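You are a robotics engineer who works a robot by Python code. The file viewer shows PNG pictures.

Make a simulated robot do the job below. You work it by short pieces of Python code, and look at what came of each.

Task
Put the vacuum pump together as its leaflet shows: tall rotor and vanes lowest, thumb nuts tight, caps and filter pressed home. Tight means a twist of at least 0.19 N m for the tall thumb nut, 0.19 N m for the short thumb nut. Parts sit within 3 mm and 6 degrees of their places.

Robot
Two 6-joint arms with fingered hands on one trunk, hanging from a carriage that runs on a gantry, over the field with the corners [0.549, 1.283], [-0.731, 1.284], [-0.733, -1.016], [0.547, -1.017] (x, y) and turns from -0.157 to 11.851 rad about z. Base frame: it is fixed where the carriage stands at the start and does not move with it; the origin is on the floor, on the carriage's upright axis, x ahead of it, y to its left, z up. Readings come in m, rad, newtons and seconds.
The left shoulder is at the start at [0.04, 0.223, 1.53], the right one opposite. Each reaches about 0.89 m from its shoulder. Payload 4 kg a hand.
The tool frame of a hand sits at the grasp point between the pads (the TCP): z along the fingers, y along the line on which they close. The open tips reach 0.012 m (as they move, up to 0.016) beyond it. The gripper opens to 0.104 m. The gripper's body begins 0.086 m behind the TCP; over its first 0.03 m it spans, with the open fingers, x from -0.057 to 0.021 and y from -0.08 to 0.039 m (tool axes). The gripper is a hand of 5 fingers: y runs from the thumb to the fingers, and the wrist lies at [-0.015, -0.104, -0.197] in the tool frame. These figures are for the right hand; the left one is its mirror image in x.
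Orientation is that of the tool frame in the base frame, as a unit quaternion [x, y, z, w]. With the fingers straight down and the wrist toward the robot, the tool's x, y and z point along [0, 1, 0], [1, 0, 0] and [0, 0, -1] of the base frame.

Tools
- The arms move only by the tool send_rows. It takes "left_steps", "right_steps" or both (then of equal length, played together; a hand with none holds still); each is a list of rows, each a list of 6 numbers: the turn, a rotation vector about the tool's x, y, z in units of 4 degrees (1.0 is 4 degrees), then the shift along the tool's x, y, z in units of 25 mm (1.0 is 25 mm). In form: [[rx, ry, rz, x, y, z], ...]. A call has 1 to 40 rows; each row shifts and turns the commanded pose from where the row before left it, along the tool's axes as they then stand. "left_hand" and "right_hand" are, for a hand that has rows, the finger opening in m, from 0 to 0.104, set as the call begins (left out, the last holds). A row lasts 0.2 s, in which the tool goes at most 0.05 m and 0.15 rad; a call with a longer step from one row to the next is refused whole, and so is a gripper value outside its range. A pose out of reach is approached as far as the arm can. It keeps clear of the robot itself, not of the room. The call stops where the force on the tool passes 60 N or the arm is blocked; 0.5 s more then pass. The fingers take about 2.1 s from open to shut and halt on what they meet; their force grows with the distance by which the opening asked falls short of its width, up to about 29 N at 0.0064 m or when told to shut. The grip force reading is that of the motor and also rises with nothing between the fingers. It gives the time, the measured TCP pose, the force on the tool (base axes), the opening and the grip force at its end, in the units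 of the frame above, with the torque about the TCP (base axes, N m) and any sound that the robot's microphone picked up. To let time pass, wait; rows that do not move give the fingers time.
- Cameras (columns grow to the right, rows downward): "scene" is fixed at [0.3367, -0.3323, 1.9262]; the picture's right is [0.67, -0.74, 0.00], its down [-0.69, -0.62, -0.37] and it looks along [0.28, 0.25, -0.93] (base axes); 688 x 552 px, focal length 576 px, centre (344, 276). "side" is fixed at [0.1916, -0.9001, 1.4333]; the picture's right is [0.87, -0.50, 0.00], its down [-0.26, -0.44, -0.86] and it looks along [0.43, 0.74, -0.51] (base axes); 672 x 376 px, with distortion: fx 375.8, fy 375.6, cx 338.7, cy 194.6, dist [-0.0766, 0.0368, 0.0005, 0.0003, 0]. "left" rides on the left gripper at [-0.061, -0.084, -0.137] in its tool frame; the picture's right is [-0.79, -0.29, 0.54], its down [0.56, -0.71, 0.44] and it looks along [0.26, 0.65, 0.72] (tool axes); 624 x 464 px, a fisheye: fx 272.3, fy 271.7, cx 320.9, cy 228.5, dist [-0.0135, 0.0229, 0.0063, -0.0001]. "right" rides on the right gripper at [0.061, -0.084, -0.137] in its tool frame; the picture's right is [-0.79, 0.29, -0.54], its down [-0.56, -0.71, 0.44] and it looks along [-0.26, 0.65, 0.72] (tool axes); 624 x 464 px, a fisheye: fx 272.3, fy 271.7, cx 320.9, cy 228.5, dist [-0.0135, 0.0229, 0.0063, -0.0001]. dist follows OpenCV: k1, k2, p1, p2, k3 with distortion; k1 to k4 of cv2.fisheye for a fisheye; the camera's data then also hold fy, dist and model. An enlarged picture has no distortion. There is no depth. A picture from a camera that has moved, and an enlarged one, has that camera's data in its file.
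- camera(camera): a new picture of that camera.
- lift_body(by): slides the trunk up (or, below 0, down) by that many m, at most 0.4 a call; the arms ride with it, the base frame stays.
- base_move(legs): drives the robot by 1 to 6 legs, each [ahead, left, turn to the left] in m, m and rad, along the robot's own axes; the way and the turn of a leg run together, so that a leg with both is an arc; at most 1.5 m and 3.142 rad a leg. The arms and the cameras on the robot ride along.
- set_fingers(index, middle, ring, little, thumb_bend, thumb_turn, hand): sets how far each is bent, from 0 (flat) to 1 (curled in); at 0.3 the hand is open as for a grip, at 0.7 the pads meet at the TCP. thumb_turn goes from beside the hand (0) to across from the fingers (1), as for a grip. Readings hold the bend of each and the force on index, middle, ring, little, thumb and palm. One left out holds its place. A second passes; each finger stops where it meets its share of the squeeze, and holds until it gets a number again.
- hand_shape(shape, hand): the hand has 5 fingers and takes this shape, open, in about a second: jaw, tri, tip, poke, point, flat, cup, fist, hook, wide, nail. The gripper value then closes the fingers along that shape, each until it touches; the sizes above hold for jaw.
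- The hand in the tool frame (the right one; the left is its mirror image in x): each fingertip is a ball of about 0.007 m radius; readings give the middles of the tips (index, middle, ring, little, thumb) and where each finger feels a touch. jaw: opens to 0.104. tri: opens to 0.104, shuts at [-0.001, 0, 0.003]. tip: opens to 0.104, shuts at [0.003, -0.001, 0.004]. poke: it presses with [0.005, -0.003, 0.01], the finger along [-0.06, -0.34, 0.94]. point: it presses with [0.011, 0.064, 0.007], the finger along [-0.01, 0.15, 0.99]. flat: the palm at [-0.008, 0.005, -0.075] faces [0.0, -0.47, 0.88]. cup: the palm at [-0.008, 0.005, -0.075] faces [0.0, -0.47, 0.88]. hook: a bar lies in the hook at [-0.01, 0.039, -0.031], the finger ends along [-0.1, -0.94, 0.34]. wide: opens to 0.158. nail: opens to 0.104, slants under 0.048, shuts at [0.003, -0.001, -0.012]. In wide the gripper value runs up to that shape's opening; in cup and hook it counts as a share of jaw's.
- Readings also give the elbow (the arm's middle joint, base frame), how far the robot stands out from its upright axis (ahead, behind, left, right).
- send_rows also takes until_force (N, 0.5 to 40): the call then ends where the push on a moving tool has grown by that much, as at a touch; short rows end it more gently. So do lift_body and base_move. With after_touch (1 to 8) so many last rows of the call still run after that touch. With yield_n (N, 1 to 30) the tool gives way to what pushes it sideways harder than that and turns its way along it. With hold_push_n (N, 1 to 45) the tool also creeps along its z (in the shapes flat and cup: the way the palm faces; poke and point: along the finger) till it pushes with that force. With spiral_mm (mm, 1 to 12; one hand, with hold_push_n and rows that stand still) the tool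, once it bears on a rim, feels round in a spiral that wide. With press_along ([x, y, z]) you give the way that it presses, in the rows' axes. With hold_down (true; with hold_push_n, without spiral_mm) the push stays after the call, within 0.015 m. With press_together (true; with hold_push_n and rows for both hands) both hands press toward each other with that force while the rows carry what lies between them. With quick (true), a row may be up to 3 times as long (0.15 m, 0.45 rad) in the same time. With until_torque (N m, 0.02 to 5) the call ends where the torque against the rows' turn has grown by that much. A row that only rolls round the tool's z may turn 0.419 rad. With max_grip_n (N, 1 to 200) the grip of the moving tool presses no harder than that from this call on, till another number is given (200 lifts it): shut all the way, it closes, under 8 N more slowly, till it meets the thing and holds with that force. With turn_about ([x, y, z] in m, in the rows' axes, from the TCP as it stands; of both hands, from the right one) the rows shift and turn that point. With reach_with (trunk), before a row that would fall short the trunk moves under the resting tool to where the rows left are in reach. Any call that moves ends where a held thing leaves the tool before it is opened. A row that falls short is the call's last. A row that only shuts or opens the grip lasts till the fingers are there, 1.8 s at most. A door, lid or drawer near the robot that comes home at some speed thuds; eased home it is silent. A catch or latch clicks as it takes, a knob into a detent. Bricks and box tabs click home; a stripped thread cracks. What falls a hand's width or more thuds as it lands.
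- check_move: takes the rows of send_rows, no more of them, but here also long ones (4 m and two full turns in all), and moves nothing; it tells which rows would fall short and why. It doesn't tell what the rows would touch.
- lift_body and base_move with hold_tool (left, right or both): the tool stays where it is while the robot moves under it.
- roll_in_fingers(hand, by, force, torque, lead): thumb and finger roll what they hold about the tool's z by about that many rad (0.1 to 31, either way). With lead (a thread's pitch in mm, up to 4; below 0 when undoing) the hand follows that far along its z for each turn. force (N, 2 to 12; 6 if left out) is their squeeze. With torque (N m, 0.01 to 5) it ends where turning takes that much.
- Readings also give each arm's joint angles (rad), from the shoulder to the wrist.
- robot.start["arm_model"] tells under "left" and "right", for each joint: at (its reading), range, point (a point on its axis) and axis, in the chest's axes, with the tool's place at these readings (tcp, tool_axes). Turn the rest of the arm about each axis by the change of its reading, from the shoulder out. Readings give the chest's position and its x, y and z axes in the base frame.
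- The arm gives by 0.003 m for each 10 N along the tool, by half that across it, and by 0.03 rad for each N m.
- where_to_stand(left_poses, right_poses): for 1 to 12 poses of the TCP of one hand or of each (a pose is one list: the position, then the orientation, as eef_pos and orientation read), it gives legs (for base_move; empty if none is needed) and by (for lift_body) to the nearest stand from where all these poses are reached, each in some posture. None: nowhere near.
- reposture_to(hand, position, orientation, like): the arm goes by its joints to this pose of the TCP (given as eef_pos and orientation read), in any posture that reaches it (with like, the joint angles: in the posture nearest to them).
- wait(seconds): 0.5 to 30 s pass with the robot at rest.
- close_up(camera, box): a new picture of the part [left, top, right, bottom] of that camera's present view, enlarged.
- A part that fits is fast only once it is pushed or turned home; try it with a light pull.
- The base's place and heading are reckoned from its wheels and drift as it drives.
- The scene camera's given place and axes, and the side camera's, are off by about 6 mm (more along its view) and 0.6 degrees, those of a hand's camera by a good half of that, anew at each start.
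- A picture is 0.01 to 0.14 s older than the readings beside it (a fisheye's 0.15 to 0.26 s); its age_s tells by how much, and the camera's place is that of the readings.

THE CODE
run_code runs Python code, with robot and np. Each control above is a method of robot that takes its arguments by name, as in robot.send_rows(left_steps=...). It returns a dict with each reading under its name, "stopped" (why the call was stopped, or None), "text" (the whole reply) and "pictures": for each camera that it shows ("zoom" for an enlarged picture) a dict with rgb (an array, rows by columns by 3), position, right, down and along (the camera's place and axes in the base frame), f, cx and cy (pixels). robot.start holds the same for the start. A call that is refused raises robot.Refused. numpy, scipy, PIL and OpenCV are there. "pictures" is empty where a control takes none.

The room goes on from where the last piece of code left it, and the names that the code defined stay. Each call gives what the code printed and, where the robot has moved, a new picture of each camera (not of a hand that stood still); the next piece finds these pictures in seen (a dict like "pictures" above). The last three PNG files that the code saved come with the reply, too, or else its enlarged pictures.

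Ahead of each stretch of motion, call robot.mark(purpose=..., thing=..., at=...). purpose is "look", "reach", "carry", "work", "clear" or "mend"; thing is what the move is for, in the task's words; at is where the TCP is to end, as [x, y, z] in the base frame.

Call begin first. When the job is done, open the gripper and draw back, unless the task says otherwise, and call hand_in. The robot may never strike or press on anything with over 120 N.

Request:
begin()

```text
The code runs in /workdir/runs/start0.
t: 0.0
left_eef_pos: [0.4022, 0.2223, 1.1643]
left_orientation: [0.707, 0.707, 0.0, 0.0]
left_wrist_force: [0.3, -0.1, 0.0]
left_moment: [-0.02, 0.02, -0.02]
left_width: 0.1037
left_finger_force: 0.1
left_shape: jaw
left_bend: [0.3, 0.3, 0.3, 0.3, 0.3, 0.98]
left_finger forces: [0.1, 0.1, 0.0, 0.1, 0.0, 0.0]
left_fingertips: [[-0.0107, 0.0586, 0.0023], [0.0095, 0.0595, 0.0039], [0.0309, 0.0587, -0.0003], [0.0546, 0.055, -0.0182], [0.0002, -0.0594, 0.0021]]
left_joint angles: [-0.047, 0.48, 0.0, 2.299, -2.779, 1.548, -2.829]
left_elbow: [0.0534, 0.3835, 1.2251]
right_eef_pos: [0.4349, -0.4624, 1.1677]
right_orientation: [0.707, 0.707, 0.001, 0.0]
right_wrist_force: [0.8, -0.8, 0.5]
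right_moment: [-0.02, 0.0, 0.03]
right_width: 0.1035
right_finger_force: 0.2
right_shape: jaw
right_bend: [0.3, 0.3, 0.3, 0.3, 0.3, 0.98]
right_finger forces: [0.0, 0.0, 0.1, 0.0, 0.0, 0.1]
right_fingertips: [[0.0108, 0.0575, 0.0032], [-0.0101, 0.059, 0.0039], [-0.0315, 0.0596, -0.0002], [-0.055, 0.0551, -0.0184], [-0.0003, -0.0596, 0.0018]]
right_joint angles: [-0.447, 1.288, 0.0, 2.093, 0.675, -0.787, 0.74]
right_elbow: [0.0249, -0.5532, 1.4312]
trunk travel left (down, up): [-0.703, 0.097]
robot x, y, heading: [-0.0004, 0.0006, -0.001]
stands out: [0.51, 0.094, 0.454, 0.63]
chest position: [-0.0011, -0.0, 1.5284]
chest axes: [[1.0, 0.0, 0.0], [0.0, 1.0, 0.0], [0.0, 0.0, 1.0]]
at 0 s; pictures: scene, right, left, side
```

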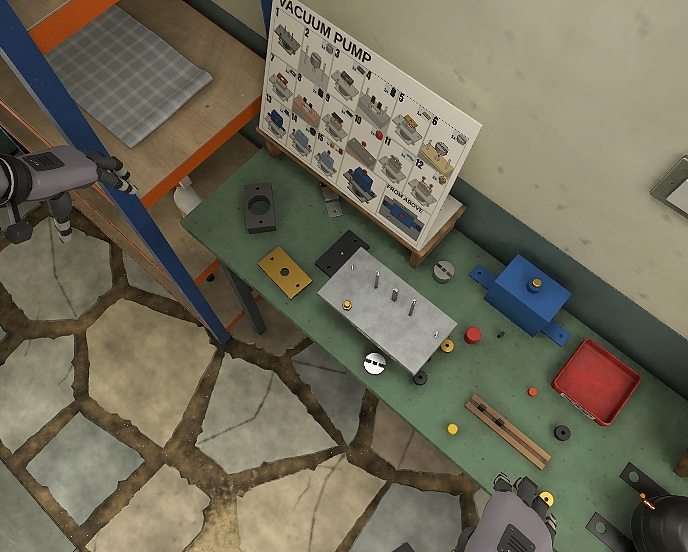

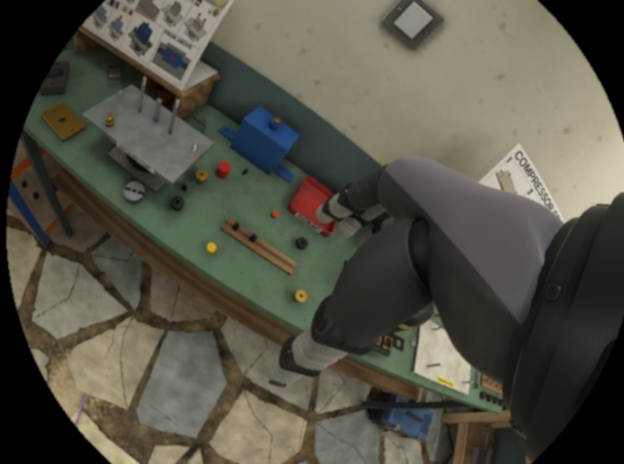

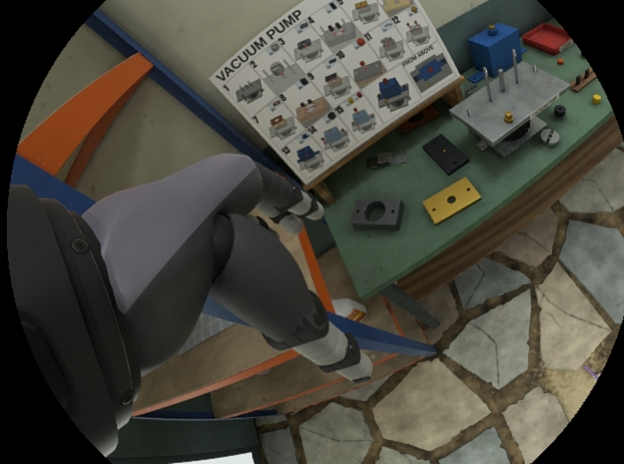

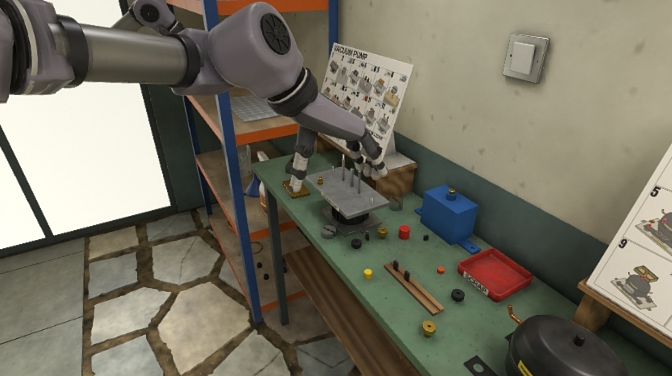

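```python
from PIL import Image
import cv2, os
print(robot.start.keys())
print(robot.start['arm_model'])
def cu(cam, box, name=None, scale=1):
    r = robot.close_up(camera=cam, box=box)
    p = r['pictures']['zoom']
    if name:
        im = Image.fromarray(p['rgb'])
        if scale!=1: im = im.resize((int(im.width*scale), int(im.height*scale)), Image.LANCZOS)
        im.save(name)
    return p
p=cu('scene',[250,0,490,250],'a.png')
print(p['rgb'].shape, {k:v for k,v in p.items() if k!='rgb'})
p=cu('left',[205,0,465,200],'b.png')
print(p['rgb'].shape, {k:v for k,v in p.items() if k!='rgb'})
```

```text
dict_keys(['stopped', 'text', 't', 'left_eef_pos', 'left_orientation', 'left_wrist_force', 'left_moment', 'left_width', 'left_finger_force', 'left_shape', 'left_bend', 'left_finger forces', 'left_fingertips', 'left_joint angles', 'left_elbow', 'right_eef_pos', 'right_orientation', 'right_wrist_force', 'right_moment', 'right_width', 'right_finger_force', 'right_shape', 'right_bend', 'right_finger forces', 'right_fingertips', 'right_joint angles', 'right_elbow', 'trunk travel left (down, up)', 'robot x, y, heading', 'stands out', 'chest position', 'chest axes', 'pictures', 'arm_model'])
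{'left': {'at': [-0.0466, 0.48014, 0.0, 2.29773, -2.77804, 1.54741, -2.82953], 'range': [[-1.15192, 2.96706], [-0.40143, 2.56563], [0.0, 0.0], [0.03491, 2.51327], [-2.86234, 2.86234], [-2.00713, 2.00713], [-3.00197, 3.00197]], 'point': [[0.04, 0.1524, 0.0], [0.04, 0.223, 0.0], [0.0357, 0.2707, -0.0914], [0.056, 0.3819, -0.3063], [0.1517, 0.362, -0.2725], [0.2988, 0.238, -0.1677], [0.3319, 0.238, -0.2116]], 'axis': [[0.0, -1.0, 0.0], [0.9989, 0.0, -0.0466], [0.0, 0.0, 0.0], [-0.0215, -0.8869, -0.4614], [-0.7739, 0.307, -0.554], [0.2452, 0.9517, 0.1847], [-0.6018, 0.0, 0.7987]], 'slides': [False, False, False, False, False, False, False], 'tcp': [0.4033, 0.223, -0.365], 'tool_axes': [[0.0001, 1.0, 0.0], [1.0, -0.0001, 0.0], [0.0, 0.0, -1.0]]}, 'right': {'at': [-0.44628, 1.28805, 0.0, 2.09178, 0.67544, -0.78697, 0.73985], 'range': [[-1.15192, 2.96706], [-0.40143, 2.56563], [0.0, 0.0], [0.03491, 2.51327], [-2.86234, 2.86234], [-2.00713, 2.00713], [-3.00197, 3.00197]], 'point': [[0.04, -0.1523, 0.0], [0.04, -0.223, 0.0], [0.0276, -0.3221, -0.026], [0.0259, -0.5535, -0.0996], [0.1196, -0.5314, -0.1374], [0.3302, -0.4772, -0.1643], [0.3633, -0.4772, -0.2083]], 'axis': [[0.0, -1.0, 0.0], [-0.9021, 0.0, 0.4316], [0.0, 0.0, 0.0], [0.4145, -0.279, 0.8662], [0.8423, 0.478, -0.2491], [0.5389, -0.7384, 0.4053], [0.6016, 0.0006, -0.7988]], 'slides': [False, False, False, False, False, False, False], 'tcp': [0.4346, -0.4621, -0.3616], 'tool_axes': [[-0.0005, 1.0, 0.0004], [1.0, 0.0005, -0.0003], [-0.0003, 0.0004, -1.0]]}}
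(552, 688, 3) {'position': array([ 0.3367, -0.3323,  1.9262]), 'right': array([ 0.6699, -0.7424,  0.    ]), 'down': array([-0.6884, -0.6212, -0.3744]), 'along': array([ 0.278 ,  0.2509, -0.9272]), 'f': 1270.7, 'cx': 286.6, 'cy': 609.4, 'age_s': 0.049}
(624, 624, 3) {'position': array([0.3186, 0.1613, 1.3011]), 'right': array([-0.2897, -0.7884, -0.5426]), 'down': array([-0.7052,  0.5592, -0.4359]), 'along': array([ 0.6471,  0.2564, -0.7179]), 'f': 444.3, 'cx': 270.9, 'cy': 615.7, 'age_s': 0.23}
at 0 s; pictures: a.png, b.png
```

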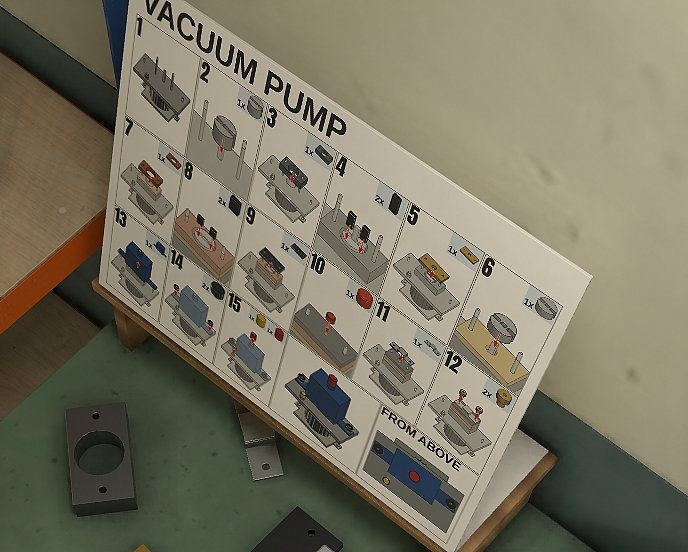

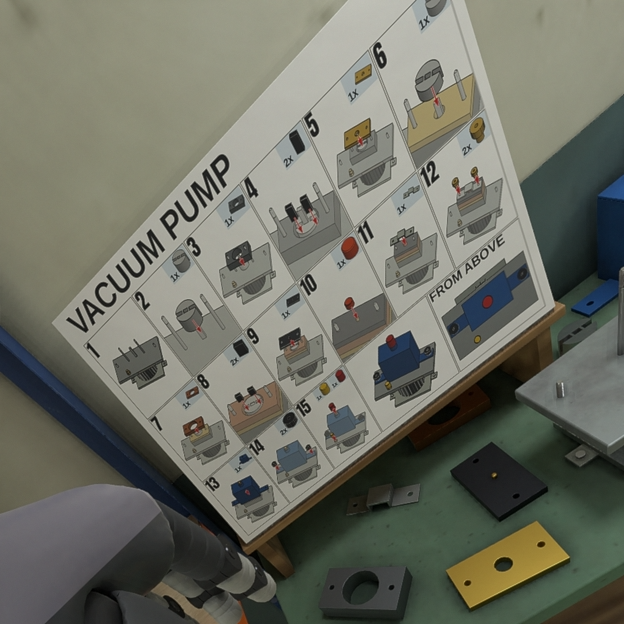

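```python
def ray(p,u,v):
    d = p['along']+p['right']*(u-p['cx'])/p['f']+p['down']*(v-p['cy'])/p['f']
    return np.array(p['position']), d/np.linalg.norm(d)
def proj(p,X):
    X=np.asarray(X,float)-p['position']
    z=X@p['along']
    return np.stack([p['cx']+p['f']*(X@p['right'])/z, p['cy']+p['f']*(X@p['down'])/z],-1)
def onz(p,u,v,z):
    o,d=ray(p,u,v); return o+d*(z-o[2])/d[2]
def tri(obs):
    A=np.zeros((3,3));b=np.zeros(3)
    for p,u,v in obs:
        o,d=ray(p,u,v);M=np.eye(3)-np.outer(d,d);A+=M;b+=M@o
    X=np.linalg.solve(A,b)
    return X,[float(np.linalg.norm((np.eye(3)-np.outer(ray(p,u,v)[1],ray(p,u,v)[1]))@(X-p['position']))) for p,u,v in obs]
S0=robot.start['pictures']['scene']
# leaflet mosaics from scene
big=np.zeros((552*6,688*6,3),np.uint8)
for y0 in (0,85,170):
    for x0 in (250,340,420):
        p=cu('scene',[x0,y0,x0+114,y0+92])
        s=p['f']/S0['f']
        M=np.array([[6/s,0,6*(S0['cx']-p['cx']/s)],[0,6/s,6*(S0['cy']-p['cy']/s)]])
        w=cv2.warpAffine(p['rgb'],M,(688*6,552*6),flags=cv2.INTER_CUBIC)
        m=cv2.warpAffine(np.ones(p['rgb'].shape[:2],np.uint8),M,(688*6,552*6),flags=cv2.INTER_NEAREST)
        m=cv2.erode(m,np.ones((5,5),np.uint8))>0
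        big[m]=w[m]
print(s)
pa=cu('scene',[250,0,490,250])
def tos(u,v):
    s=pa['f']/S0['f']; return [6*((u-pa['cx'])/s+S0['cx']),6*((v-pa['cy'])/s+S0['cy'])]
src=np.float32([tos(137,14),tos(566,300),tos(451,546),tos(106,281)])
W,H=2100,1150
Hm=cv2.getPerspectiveTransform(src,np.float32([[30,30],[W-30,30],[W-30,H-30],[30,H-30]]))
rect=cv2.warpPerspective(big,Hm,(W,H),flags=cv2.INTER_CUBIC)
Image.fromarray(rect[:,:1080]).save('a.png');Image.fromarray(rect[:,1020:]).save('b.png')
```

```text
6.0
at 0 s; pictures: a.png, b.png
```

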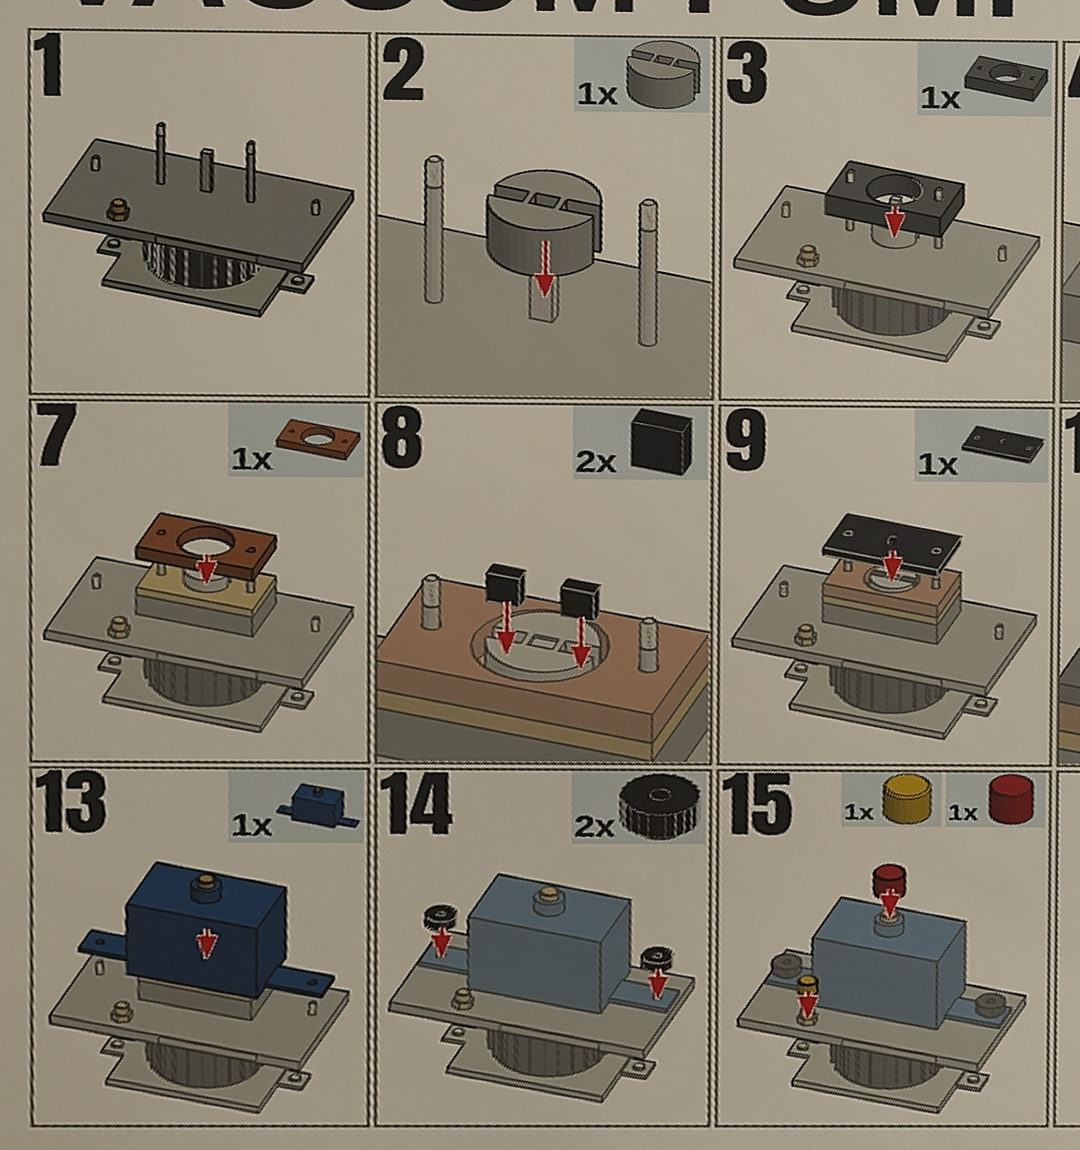

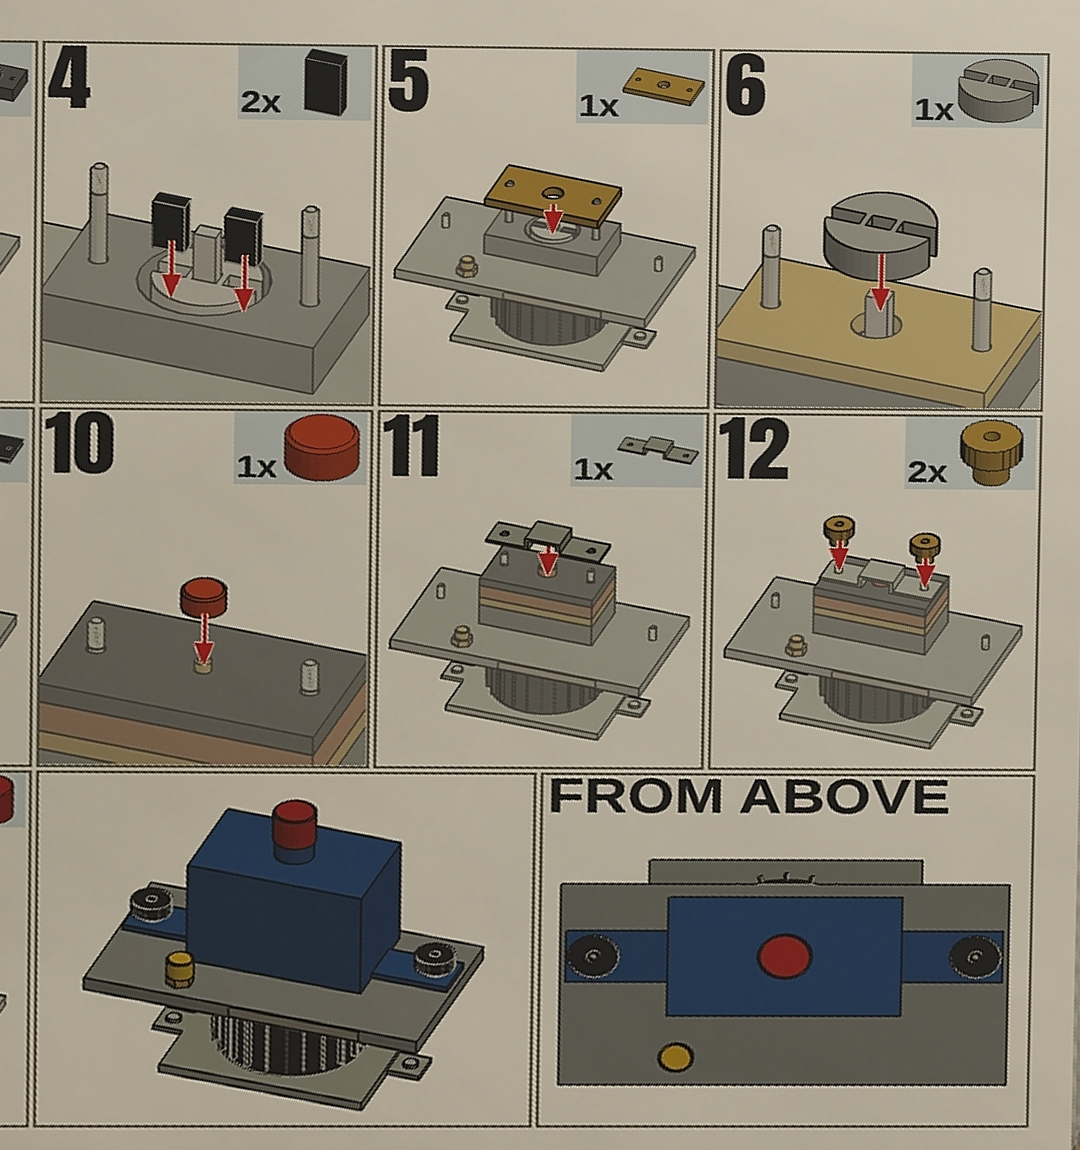

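```python
pA=cu('scene',[230,170,380,290],'a.png',1.5)
pB=cu('scene',[310,240,490,390],'b.png',1.5)
pC=cu('scene',[430,320,650,520],'c.png',1.5)
```

```text
at 0 s; pictures: a.png, b.png, c.png
```

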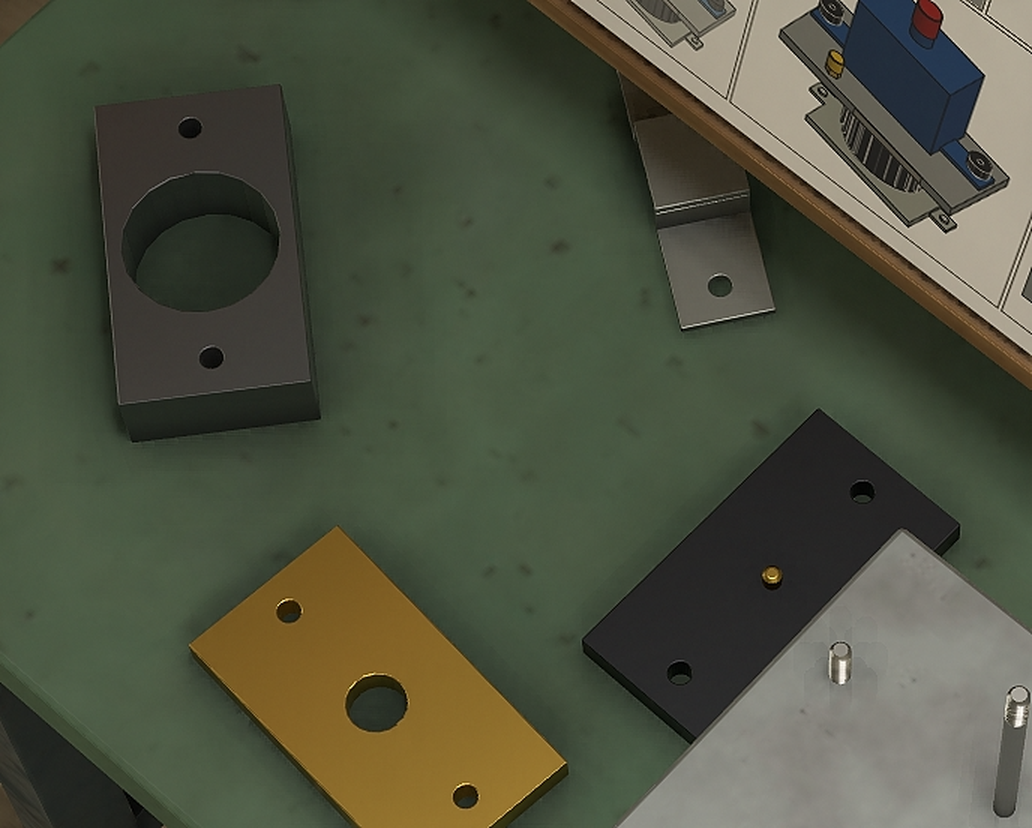

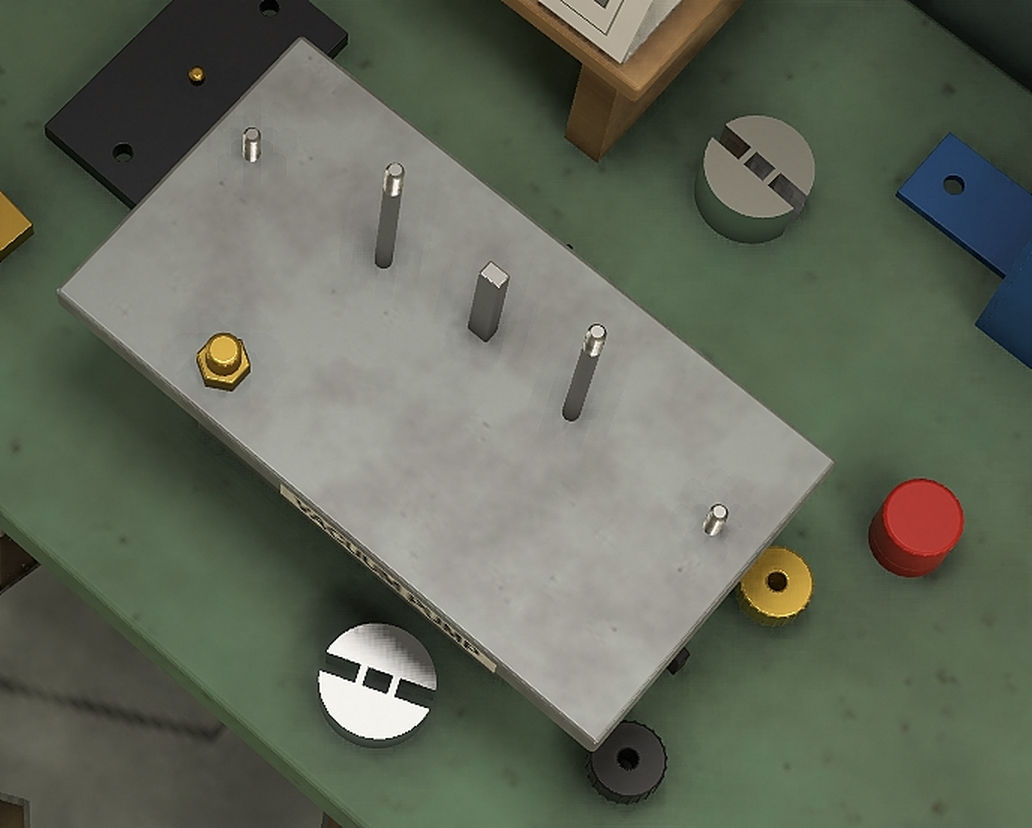

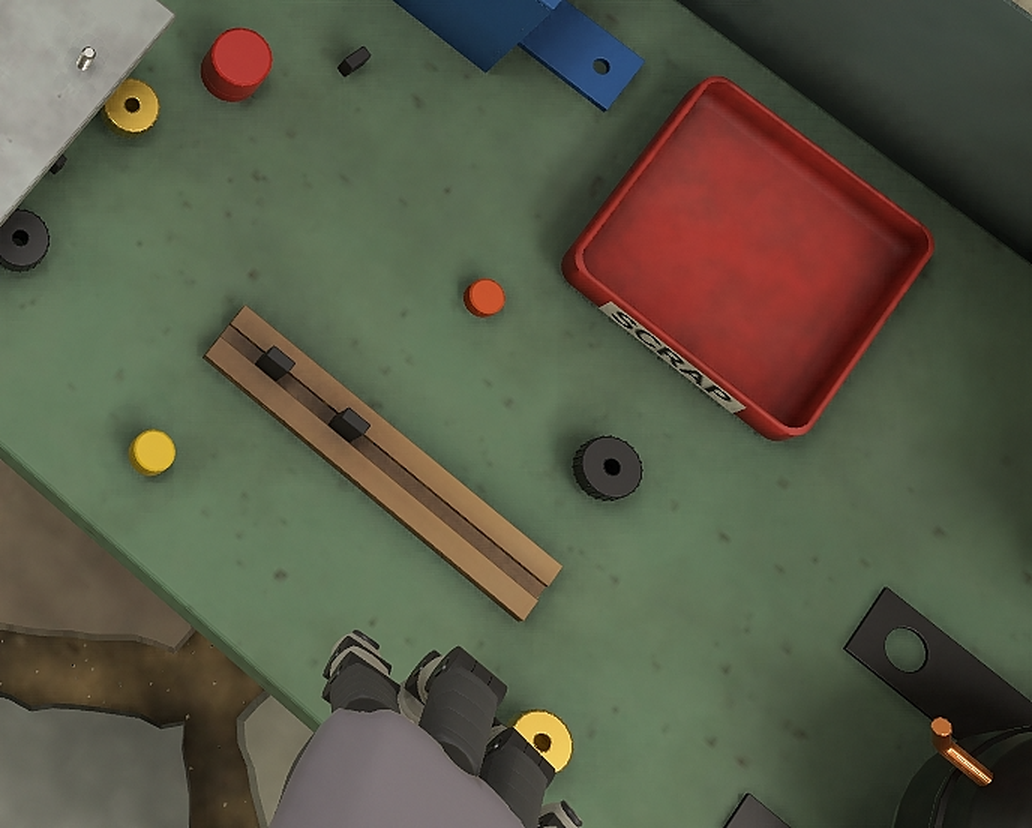

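```python
pL1=cu('left',[335,80,500,245],'a.png',1.6)
pS1=cu('side',[290,140,450,260],'b.png',1.6)
pR1=cu('right',[70,60,260,250],'c.png',1.6)
```

```text
at 0 s; pictures: a.png, b.png, c.png
```

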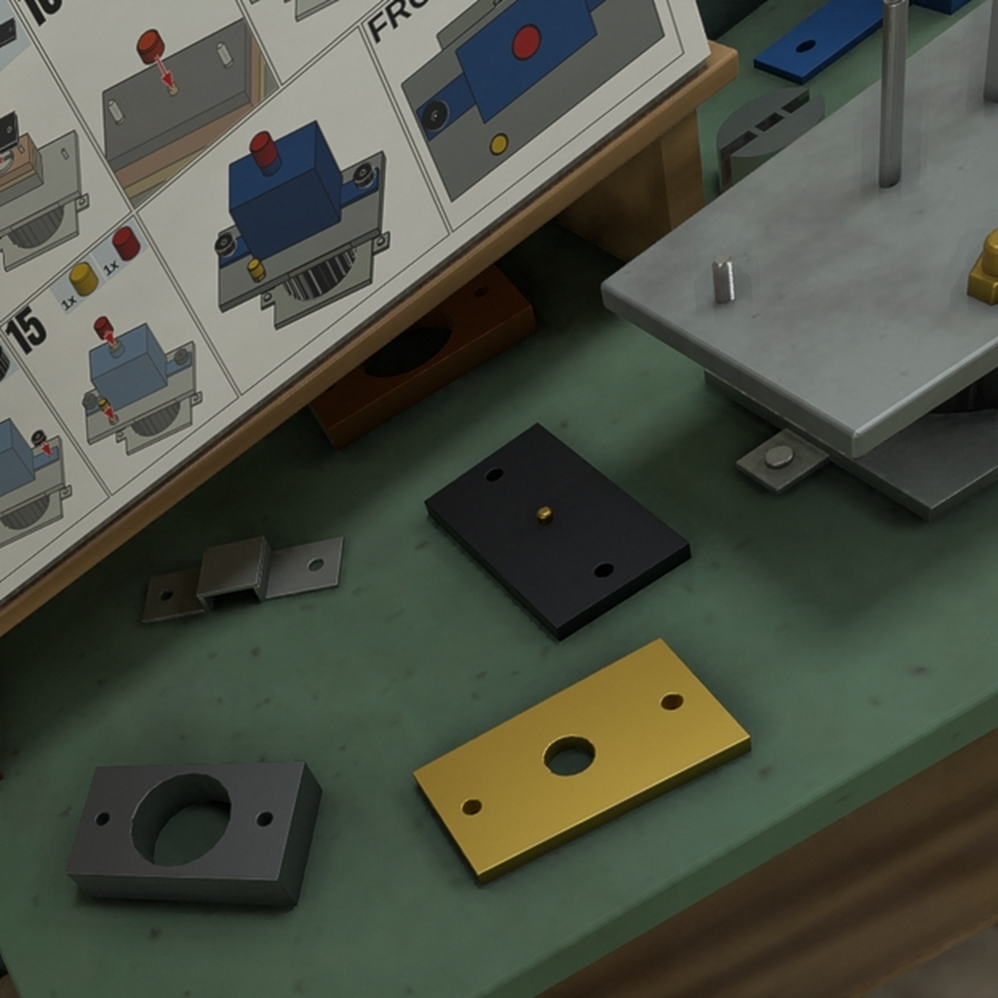

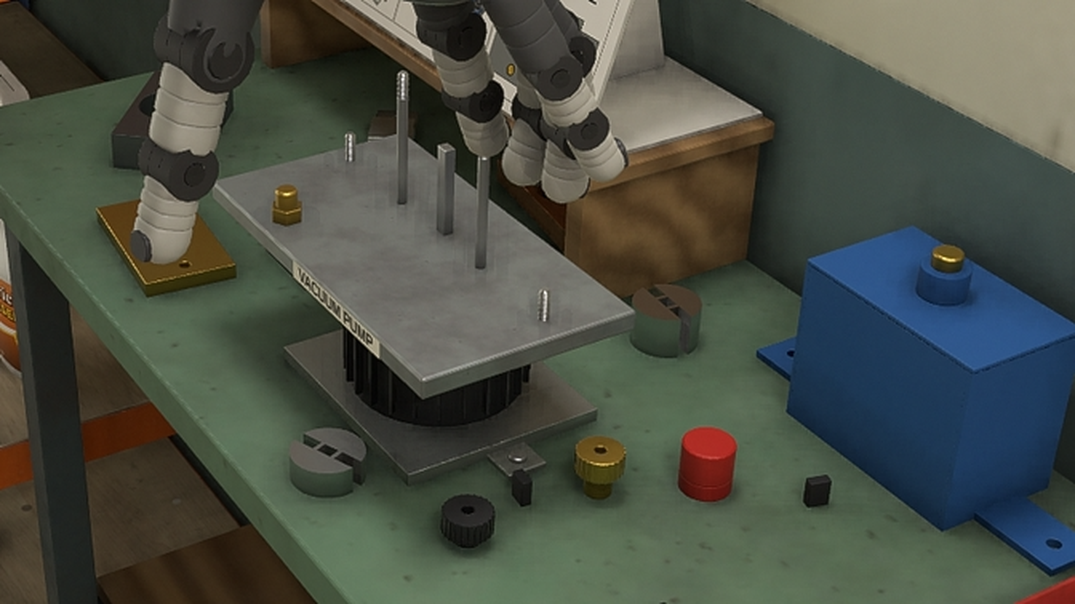

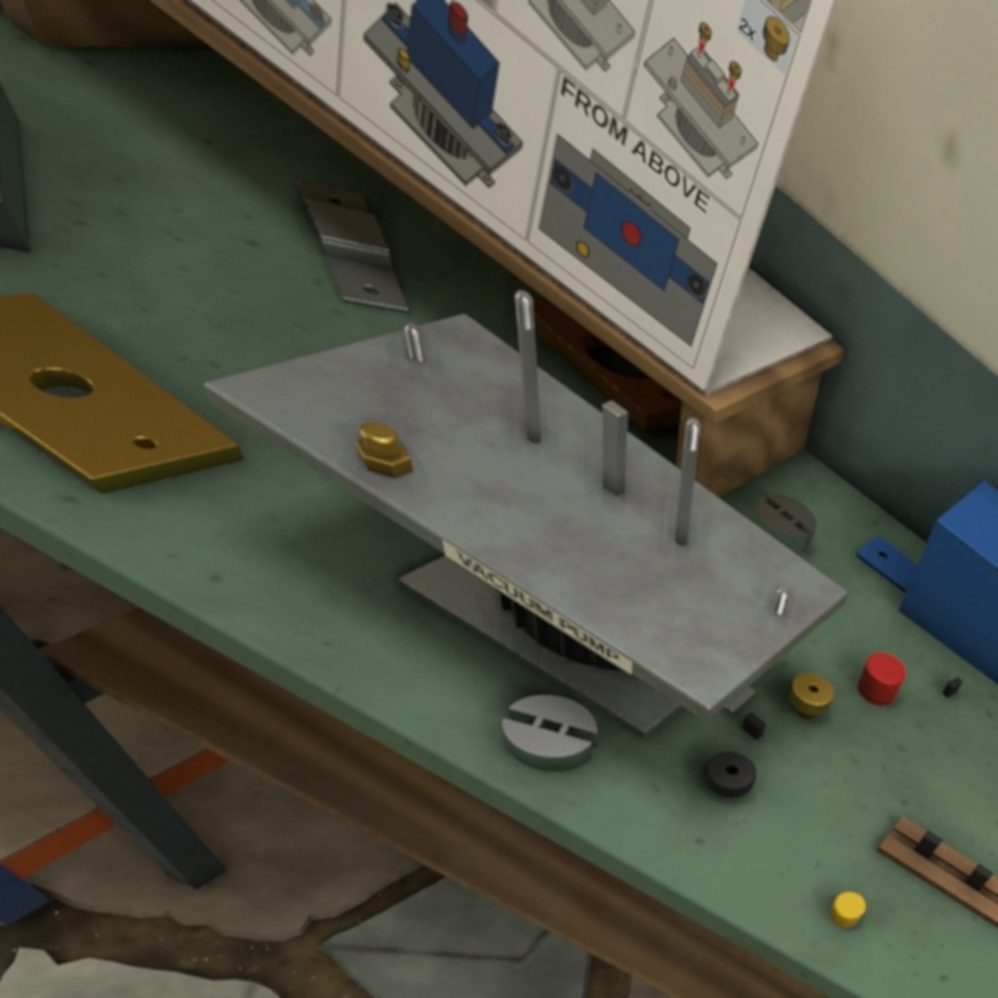

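```python
np.set_printoptions(precision=4,suppress=True,linewidth=160)
def O(p,s,u,v): return (p,u/s,v/s)
pts={
'c_fl':[O(pB,1.5,302,38),O(pR1,1.6,464,314),O(pL1,1.6,603,283)],
'c_nl':[O(pB,1.5,58,291),O(pR1,1.6,205,385),O(pL1,1.6,856,432),O(pS1,1.6,215,185)],
'c_nr':[O(pB,1.5,594,742),O(pR1,1.6,708,708),O(pS1,1.6,423,380)],
'c_fr':[O(pB,1.5,833,462),O(pR1,1.6,846,594),O(pS1,1.6,636,312)],
'sL':[O(pB,1.5,252,134),O(pR1,1.6,412,329),O(pS1,1.6,350,135),O(pL1,1.6,723,262)],
'lL':[O(pB,1.5,394,170),O(pR1,1.6,524,296),O(pS1,1.6,403,73)],
'shaft':[O(pB,1.5,493,274),O(pR1,1.6,614,408),O(pS1,1.6,446,147)],
'lR':[O(pB,1.5,597,331),O(pR1,1.6,692,423)],
'sR':[O(pB,1.5,719,512),O(pR1,1.6,783,592),O(pS1,1.6,544,292)],
'inlet':[O(pB,1.5,225,347),O(pR1,1.6,378,432),O(pS1,1.6,286,190)],
'rotT':[O(pB,1.5,759,166),O(pR1,1.6,786,514),O(pS1,1.6,667,301),O(pL1,1.6,771,122)],
'rotS':[O(pB,1.5,377,681),O(pR1,1.6,550,726),O(pS1,1.6,328,448)],
'brassN1':[O(pB,1.5,777,581),O(pR1,1.6,812,689),O(pS1,1.6,600,450)],
'blackN1':[O(pB,1.5,628,758),O(pR1,1.6,731,770),O(pS1,1.6,468,510)],
'red':[O(pB,1.5,923,517),O(pR1,1.6,884,668),O(pS1,1.6,709,441)],
'brassP_h':[O(pA,1.5,466,796),O(pR1,1.6,144,442),O(pS1,1.6,184,265),O(pL1,1.6,672,701)],
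'brassP_c':[O(pA,1.5,377,703),O(pR1,1.6,61,381),O(pL1,1.6,569,755)],
'brk_h':[O(pA,1.5,720,285),O(pR1,1.6,370,289),O(pL1,1.6,316,565)],
'blk_stub':[O(pA,1.5,772,574),O(pL1,1.6,544,512)],
'stat_h1':[O(pA,1.5,190,127),O(pL1,1.6,102,819)],
'stat_h2':[O(pA,1.5,211,357),O(pL1,1.6,265,819)],
'blue_hL':[O(pB,1.5,954,185),O(pL1,1.6,805,46),O(pR1,1.6,883,555),O(pS1,1.6,790,354)],
}
for k,o in pts.items():
    X,e=tri(o);print(k,X,np.array(e)*1000)
```

```text
c_fl [ 0.6996 -0.0486  0.9405] [1.9129 0.1438 1.948 ]
c_nl [ 0.5774 -0.0489  0.9388] [2.6161 1.0935 3.2695 1.2336]
c_nr [ 0.5765 -0.2767  0.94  ] [1.9031 1.8537 1.0647]
c_fr [ 0.7002 -0.2763  0.9377] [1.3911 1.4562 0.1344]
sL [ 0.656  -0.0642  0.9561] [1.5053 0.1617 0.4923 1.8844]
lL [ 0.6551 -0.1232  1.0181] [0.2326 0.3899 0.2942]
shaft [ 0.6581 -0.1627  0.9913] [0.5829 0.8619 0.5334]
lR [ 0.6556 -0.2025  1.0178] [1.0326 1.0326]
sR [ 0.6558 -0.2606  0.9554] [1.7893 1.0615 1.0841]
inlet [ 0.5919 -0.1088  0.959 ] [0.7691 1.0348 0.8774]
rotT [ 0.7979 -0.1838  0.866 ] [1.1684 1.3671 0.9302 1.2979]
rotS [ 0.5632 -0.2043  0.8596] [1.4201 1.8421 0.7112]
brassN1 [ 0.6793 -0.2835  0.8656] [2.4646 1.9228 0.8628]
blackN1 [ 0.5995 -0.2838  0.8588] [2.4492 2.1857 1.0715]
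red [ 0.7307 -0.3067  0.8666] [2.6203 2.2677 0.3832]
brassP_h [0.5842 0.0159 0.8513] [3.2726 1.0601 1.3665 3.4786]
brassP_c [0.5883 0.0553 0.8528] [3.8668 0.632  3.2978]
brk_h [0.7596 0.075  0.8459] [2.2948 0.8118 2.5245]
blk_stub [ 0.6941 -0.0051  0.8573] [2.6304 2.6304]
stat_h1 [0.6794 0.2221 0.8758] [2.7627 2.7627]
stat_h2 [0.6295 0.1628 0.8729] [3.1101 3.1101]
blue_hL [ 0.8485 -0.2388  0.8445] [1.3959 2.2843 0.4658 2.4868]
at 0 s; pictures: none, as the robot has not moved
```

```python
pS2=cu('side',[190,30,450,330],'a.png',2.4)
pS3=cu('side',[350,170,540,350],'b.png',2.2)
pD=cu('scene',[140,100,500,390],'c.png',1.6)
```

```text
at 0 s; pictures: a.png, b.png, c.png
```

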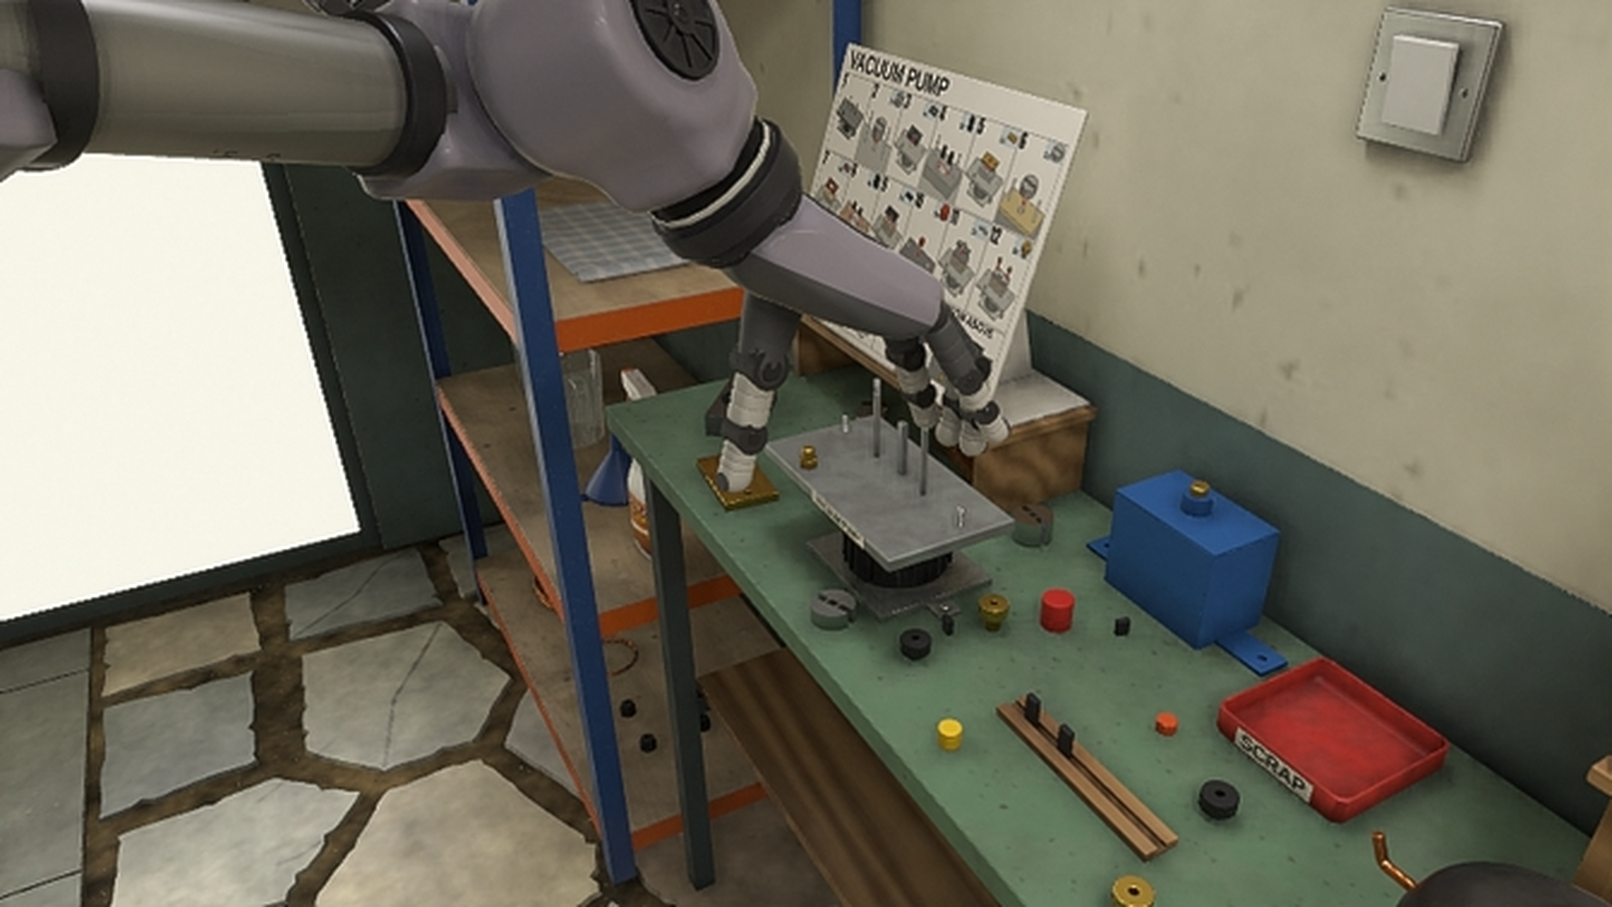

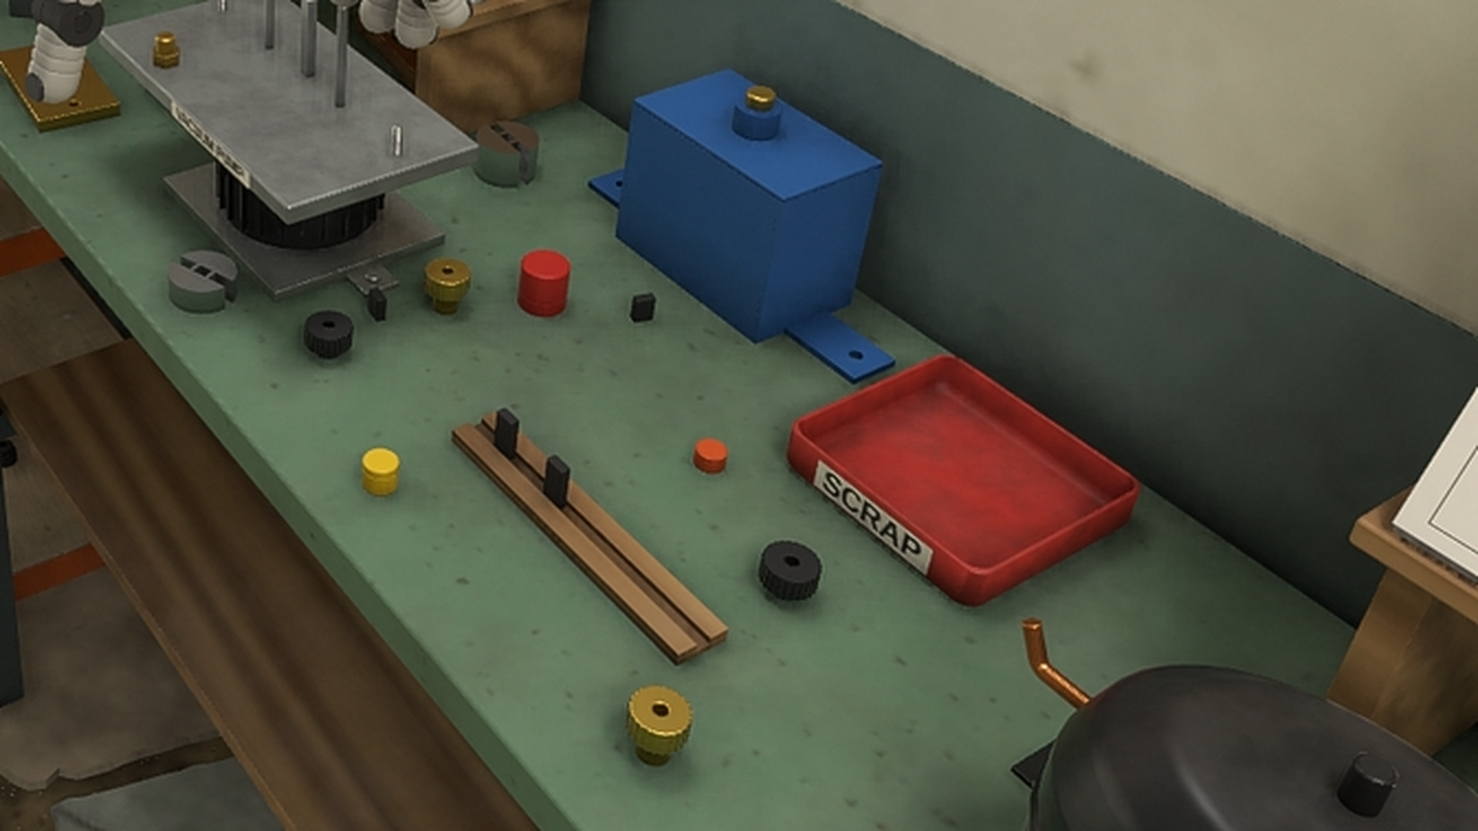

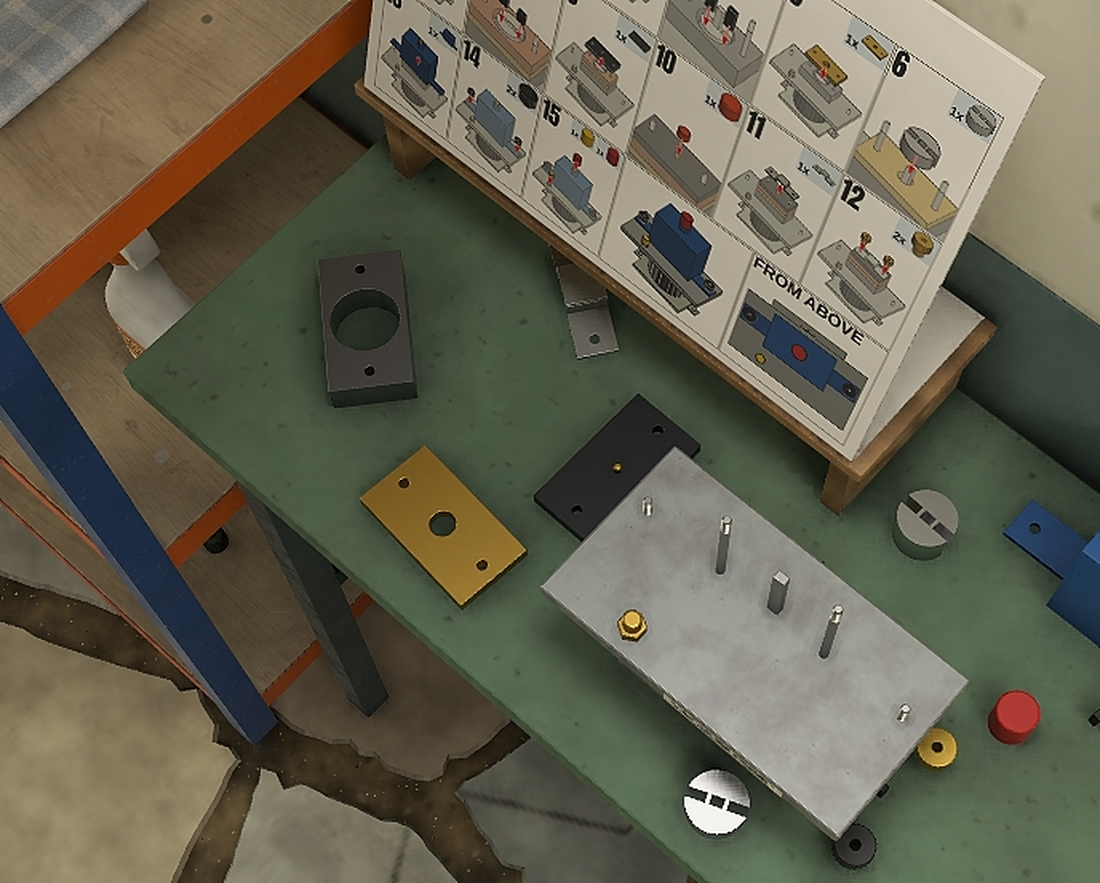

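```python
pts2={
'shelf_fr_top':[O(pD,1.6,856,470),O(pR1,1.6,716,402),O(pL1,1.6,738,52)],
'shelf_br_top':[O(pD,1.6,996,326),O(pR1,1.6,842,346),O(pS1,1.6,773,121)],
'leg_fr_bottom':[O(pD,1.6,840,513),O(pR1,1.6,697,506)],
'leaf_tr':[O(pD,1.6,1044,77),O(pS2,2.4,1087,111)],
'leaf_br':[O(pD,1.6,851,459),O(pR1,1.6,707,390),O(pL1,1.6,708,62)],
'tab_corner':[O(pD,1.6,124,372),O(pS2,2.4,607,406)],
'post_foot':[O(pD,1.6,256,744),O(pS2,2.4,612,883)],
'rack_beam':[O(pD,1.6,3,303),O(pS2,2.4,555,325)],
'yellow':[O(pC,1.5,153,451),O(pS3,2.2,380,461),O(pR1,1.6,849,905)],
'orange':[O(pC,1.5,486,296),O(pS3,2.2,711,450)],
'blackN2':[O(pC,1.5,612,467),O(pS3,2.2,791,562)],
'brassN2':[O(pC,1.5,542,742),O(pS3,2.2,660,710)],
'vT1':[O(pC,1.5,281,356),O(pS3,2.2,507,415)],
'vT2':[O(pC,1.5,356,417),O(pS3,2.2,557,462)],
'vS2':[O(pC,1.5,356,56),O(pS3,2.2,644,297)],
'vS1':[O(pR1,1.6,756,720),O(pS3,2.2,377,293)],
'blue_hR':[O(pC,1.5,601,66),O(pS3,2.2,856,355)],
'blue_top':[(S0,536.5,282),O(pS3,2.2,761,94)],
'blue_c':[(S0,543,322),O(pS3,2.2,783,198)],
}
for k,o in pts2.items():
    X,e=tri(o);print(k,X,np.array(e)*1000)
for n,(u,v) in {'brown nl bottom':(337,450),'brown nr bottom':(537,328)}.items():
    print(n,onz(pL1,u/1.6,v/1.6,0.843))
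for n,(u,v) in {'brown nl top':(327,426),'brown nr top':(533,303),'hole':(481,292)}.items():
    print(n,onz(pL1,u/1.6,v/1.6,0.859))
print('brown r', onz(pR1,650/1.6,432/1.6,0.843))
for n,(u,v) in {'bl':(143,624),'fl':(148,577),'br':(340,584),'fr':(344,537),'h1':(167,596),'h2':(316,565)}.items():
    print('bracket',n,onz(pL1,u/1.6,v/1.6,0.846))
for n,(u,v) in {'a':(425,501),'b':(538,423),'c':(691,545),'d':(559,626),'h1':(494,474),'h2':(604,570)}.items():
    print('black',n,onz(pL1,u/1.6,v/1.6,0.851))
print('shelf left', onz(pD,355/1.6,88/1.6,0.94), 'leg left',onz(pD,410/1.6,180/1.6,0.843))
```

```text
shelf_fr_top [ 0.7605 -0.144   0.9423] [1.3068 1.8756 1.1884]
shelf_br_top [ 0.8994 -0.1448  0.9394] [0.2434 0.5896 0.4301]
leg_fr_bottom [ 0.7688 -0.1367  0.8483] [0.0763 0.0763]
leaf_tr [ 0.8573 -0.1345  1.2292] [0.2638 0.2638]
leaf_br [ 0.7644 -0.1361  0.9429] [0.9773 1.1542 0.415 ]
tab_corner [0.5238 0.2982 0.8442] [3.4813 3.4813]
post_foot [0.444  0.3175 0.0304] [1.6598 1.6598]
rack_beam [0.4871 0.3356 0.9426] [2.089 2.089]
yellow [ 0.566  -0.3856  0.8549] [3.3044 1.5339 2.5798]
orange [ 0.7214 -0.4572  0.8478] [2.359 2.359]
blackN2 [ 0.6929 -0.5394  0.8569] [3.2086 3.2086]
brassN2 [ 0.5771 -0.5785  0.8666] [3.4625 3.4625]
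vT1 [ 0.6315 -0.4032  0.8695] [2.623 2.623]
vT2 [ 0.6319 -0.4429  0.8696] [3.0635 3.0635]
vS2 [ 0.7717 -0.3474  0.8535] [1.4358 1.4358]
vS1 [ 0.6409 -0.2691  0.8546] [0.5595 0.5595]
blue_hR [ 0.8491 -0.4357  0.8423] [1.928 1.928]
blue_top [ 0.8505 -0.3359  0.9579] [0.886 0.886]
blue_c [ 0.8118 -0.3916  0.9317] [2.9418 2.9418]
brown nl bottom [0.8236 0.0301 0.843 ]
brown nr bottom [ 0.8076 -0.0717  0.843 ]
brown nl top [0.8248 0.0296 0.859 ]
brown nr top [ 0.8061 -0.0718  0.859 ]
hole [ 0.8352 -0.0633  0.859 ]
brown r [ 0.8061 -0.0738  0.843 ]
bracket bl [0.8022 0.1588 0.846 ]
bracket fl [0.8296 0.1424 0.846 ]
bracket br [0.7429 0.0739 0.846 ]
bracket fr [0.7668 0.0578 0.846 ]
bracket h1 [0.8085 0.1405 0.846 ]
bracket h2 [0.7626 0.076  0.846 ]
black a [0.7498 0.0226 0.851 ]
black b [ 0.748  -0.0341  0.851 ]
black c [ 0.6437 -0.0314  0.851 ]
black d [0.6468 0.024  0.851 ]
black h1 [ 0.7381 -0.0055  0.851 ]
black h2 [ 0.6577 -0.0036  0.851 ]
shelf left [0.7534 0.2885 0.94  ] leg left [0.7646 0.2627 0.843 ]
at 0 s; pictures: none, as the robot has not moved
```

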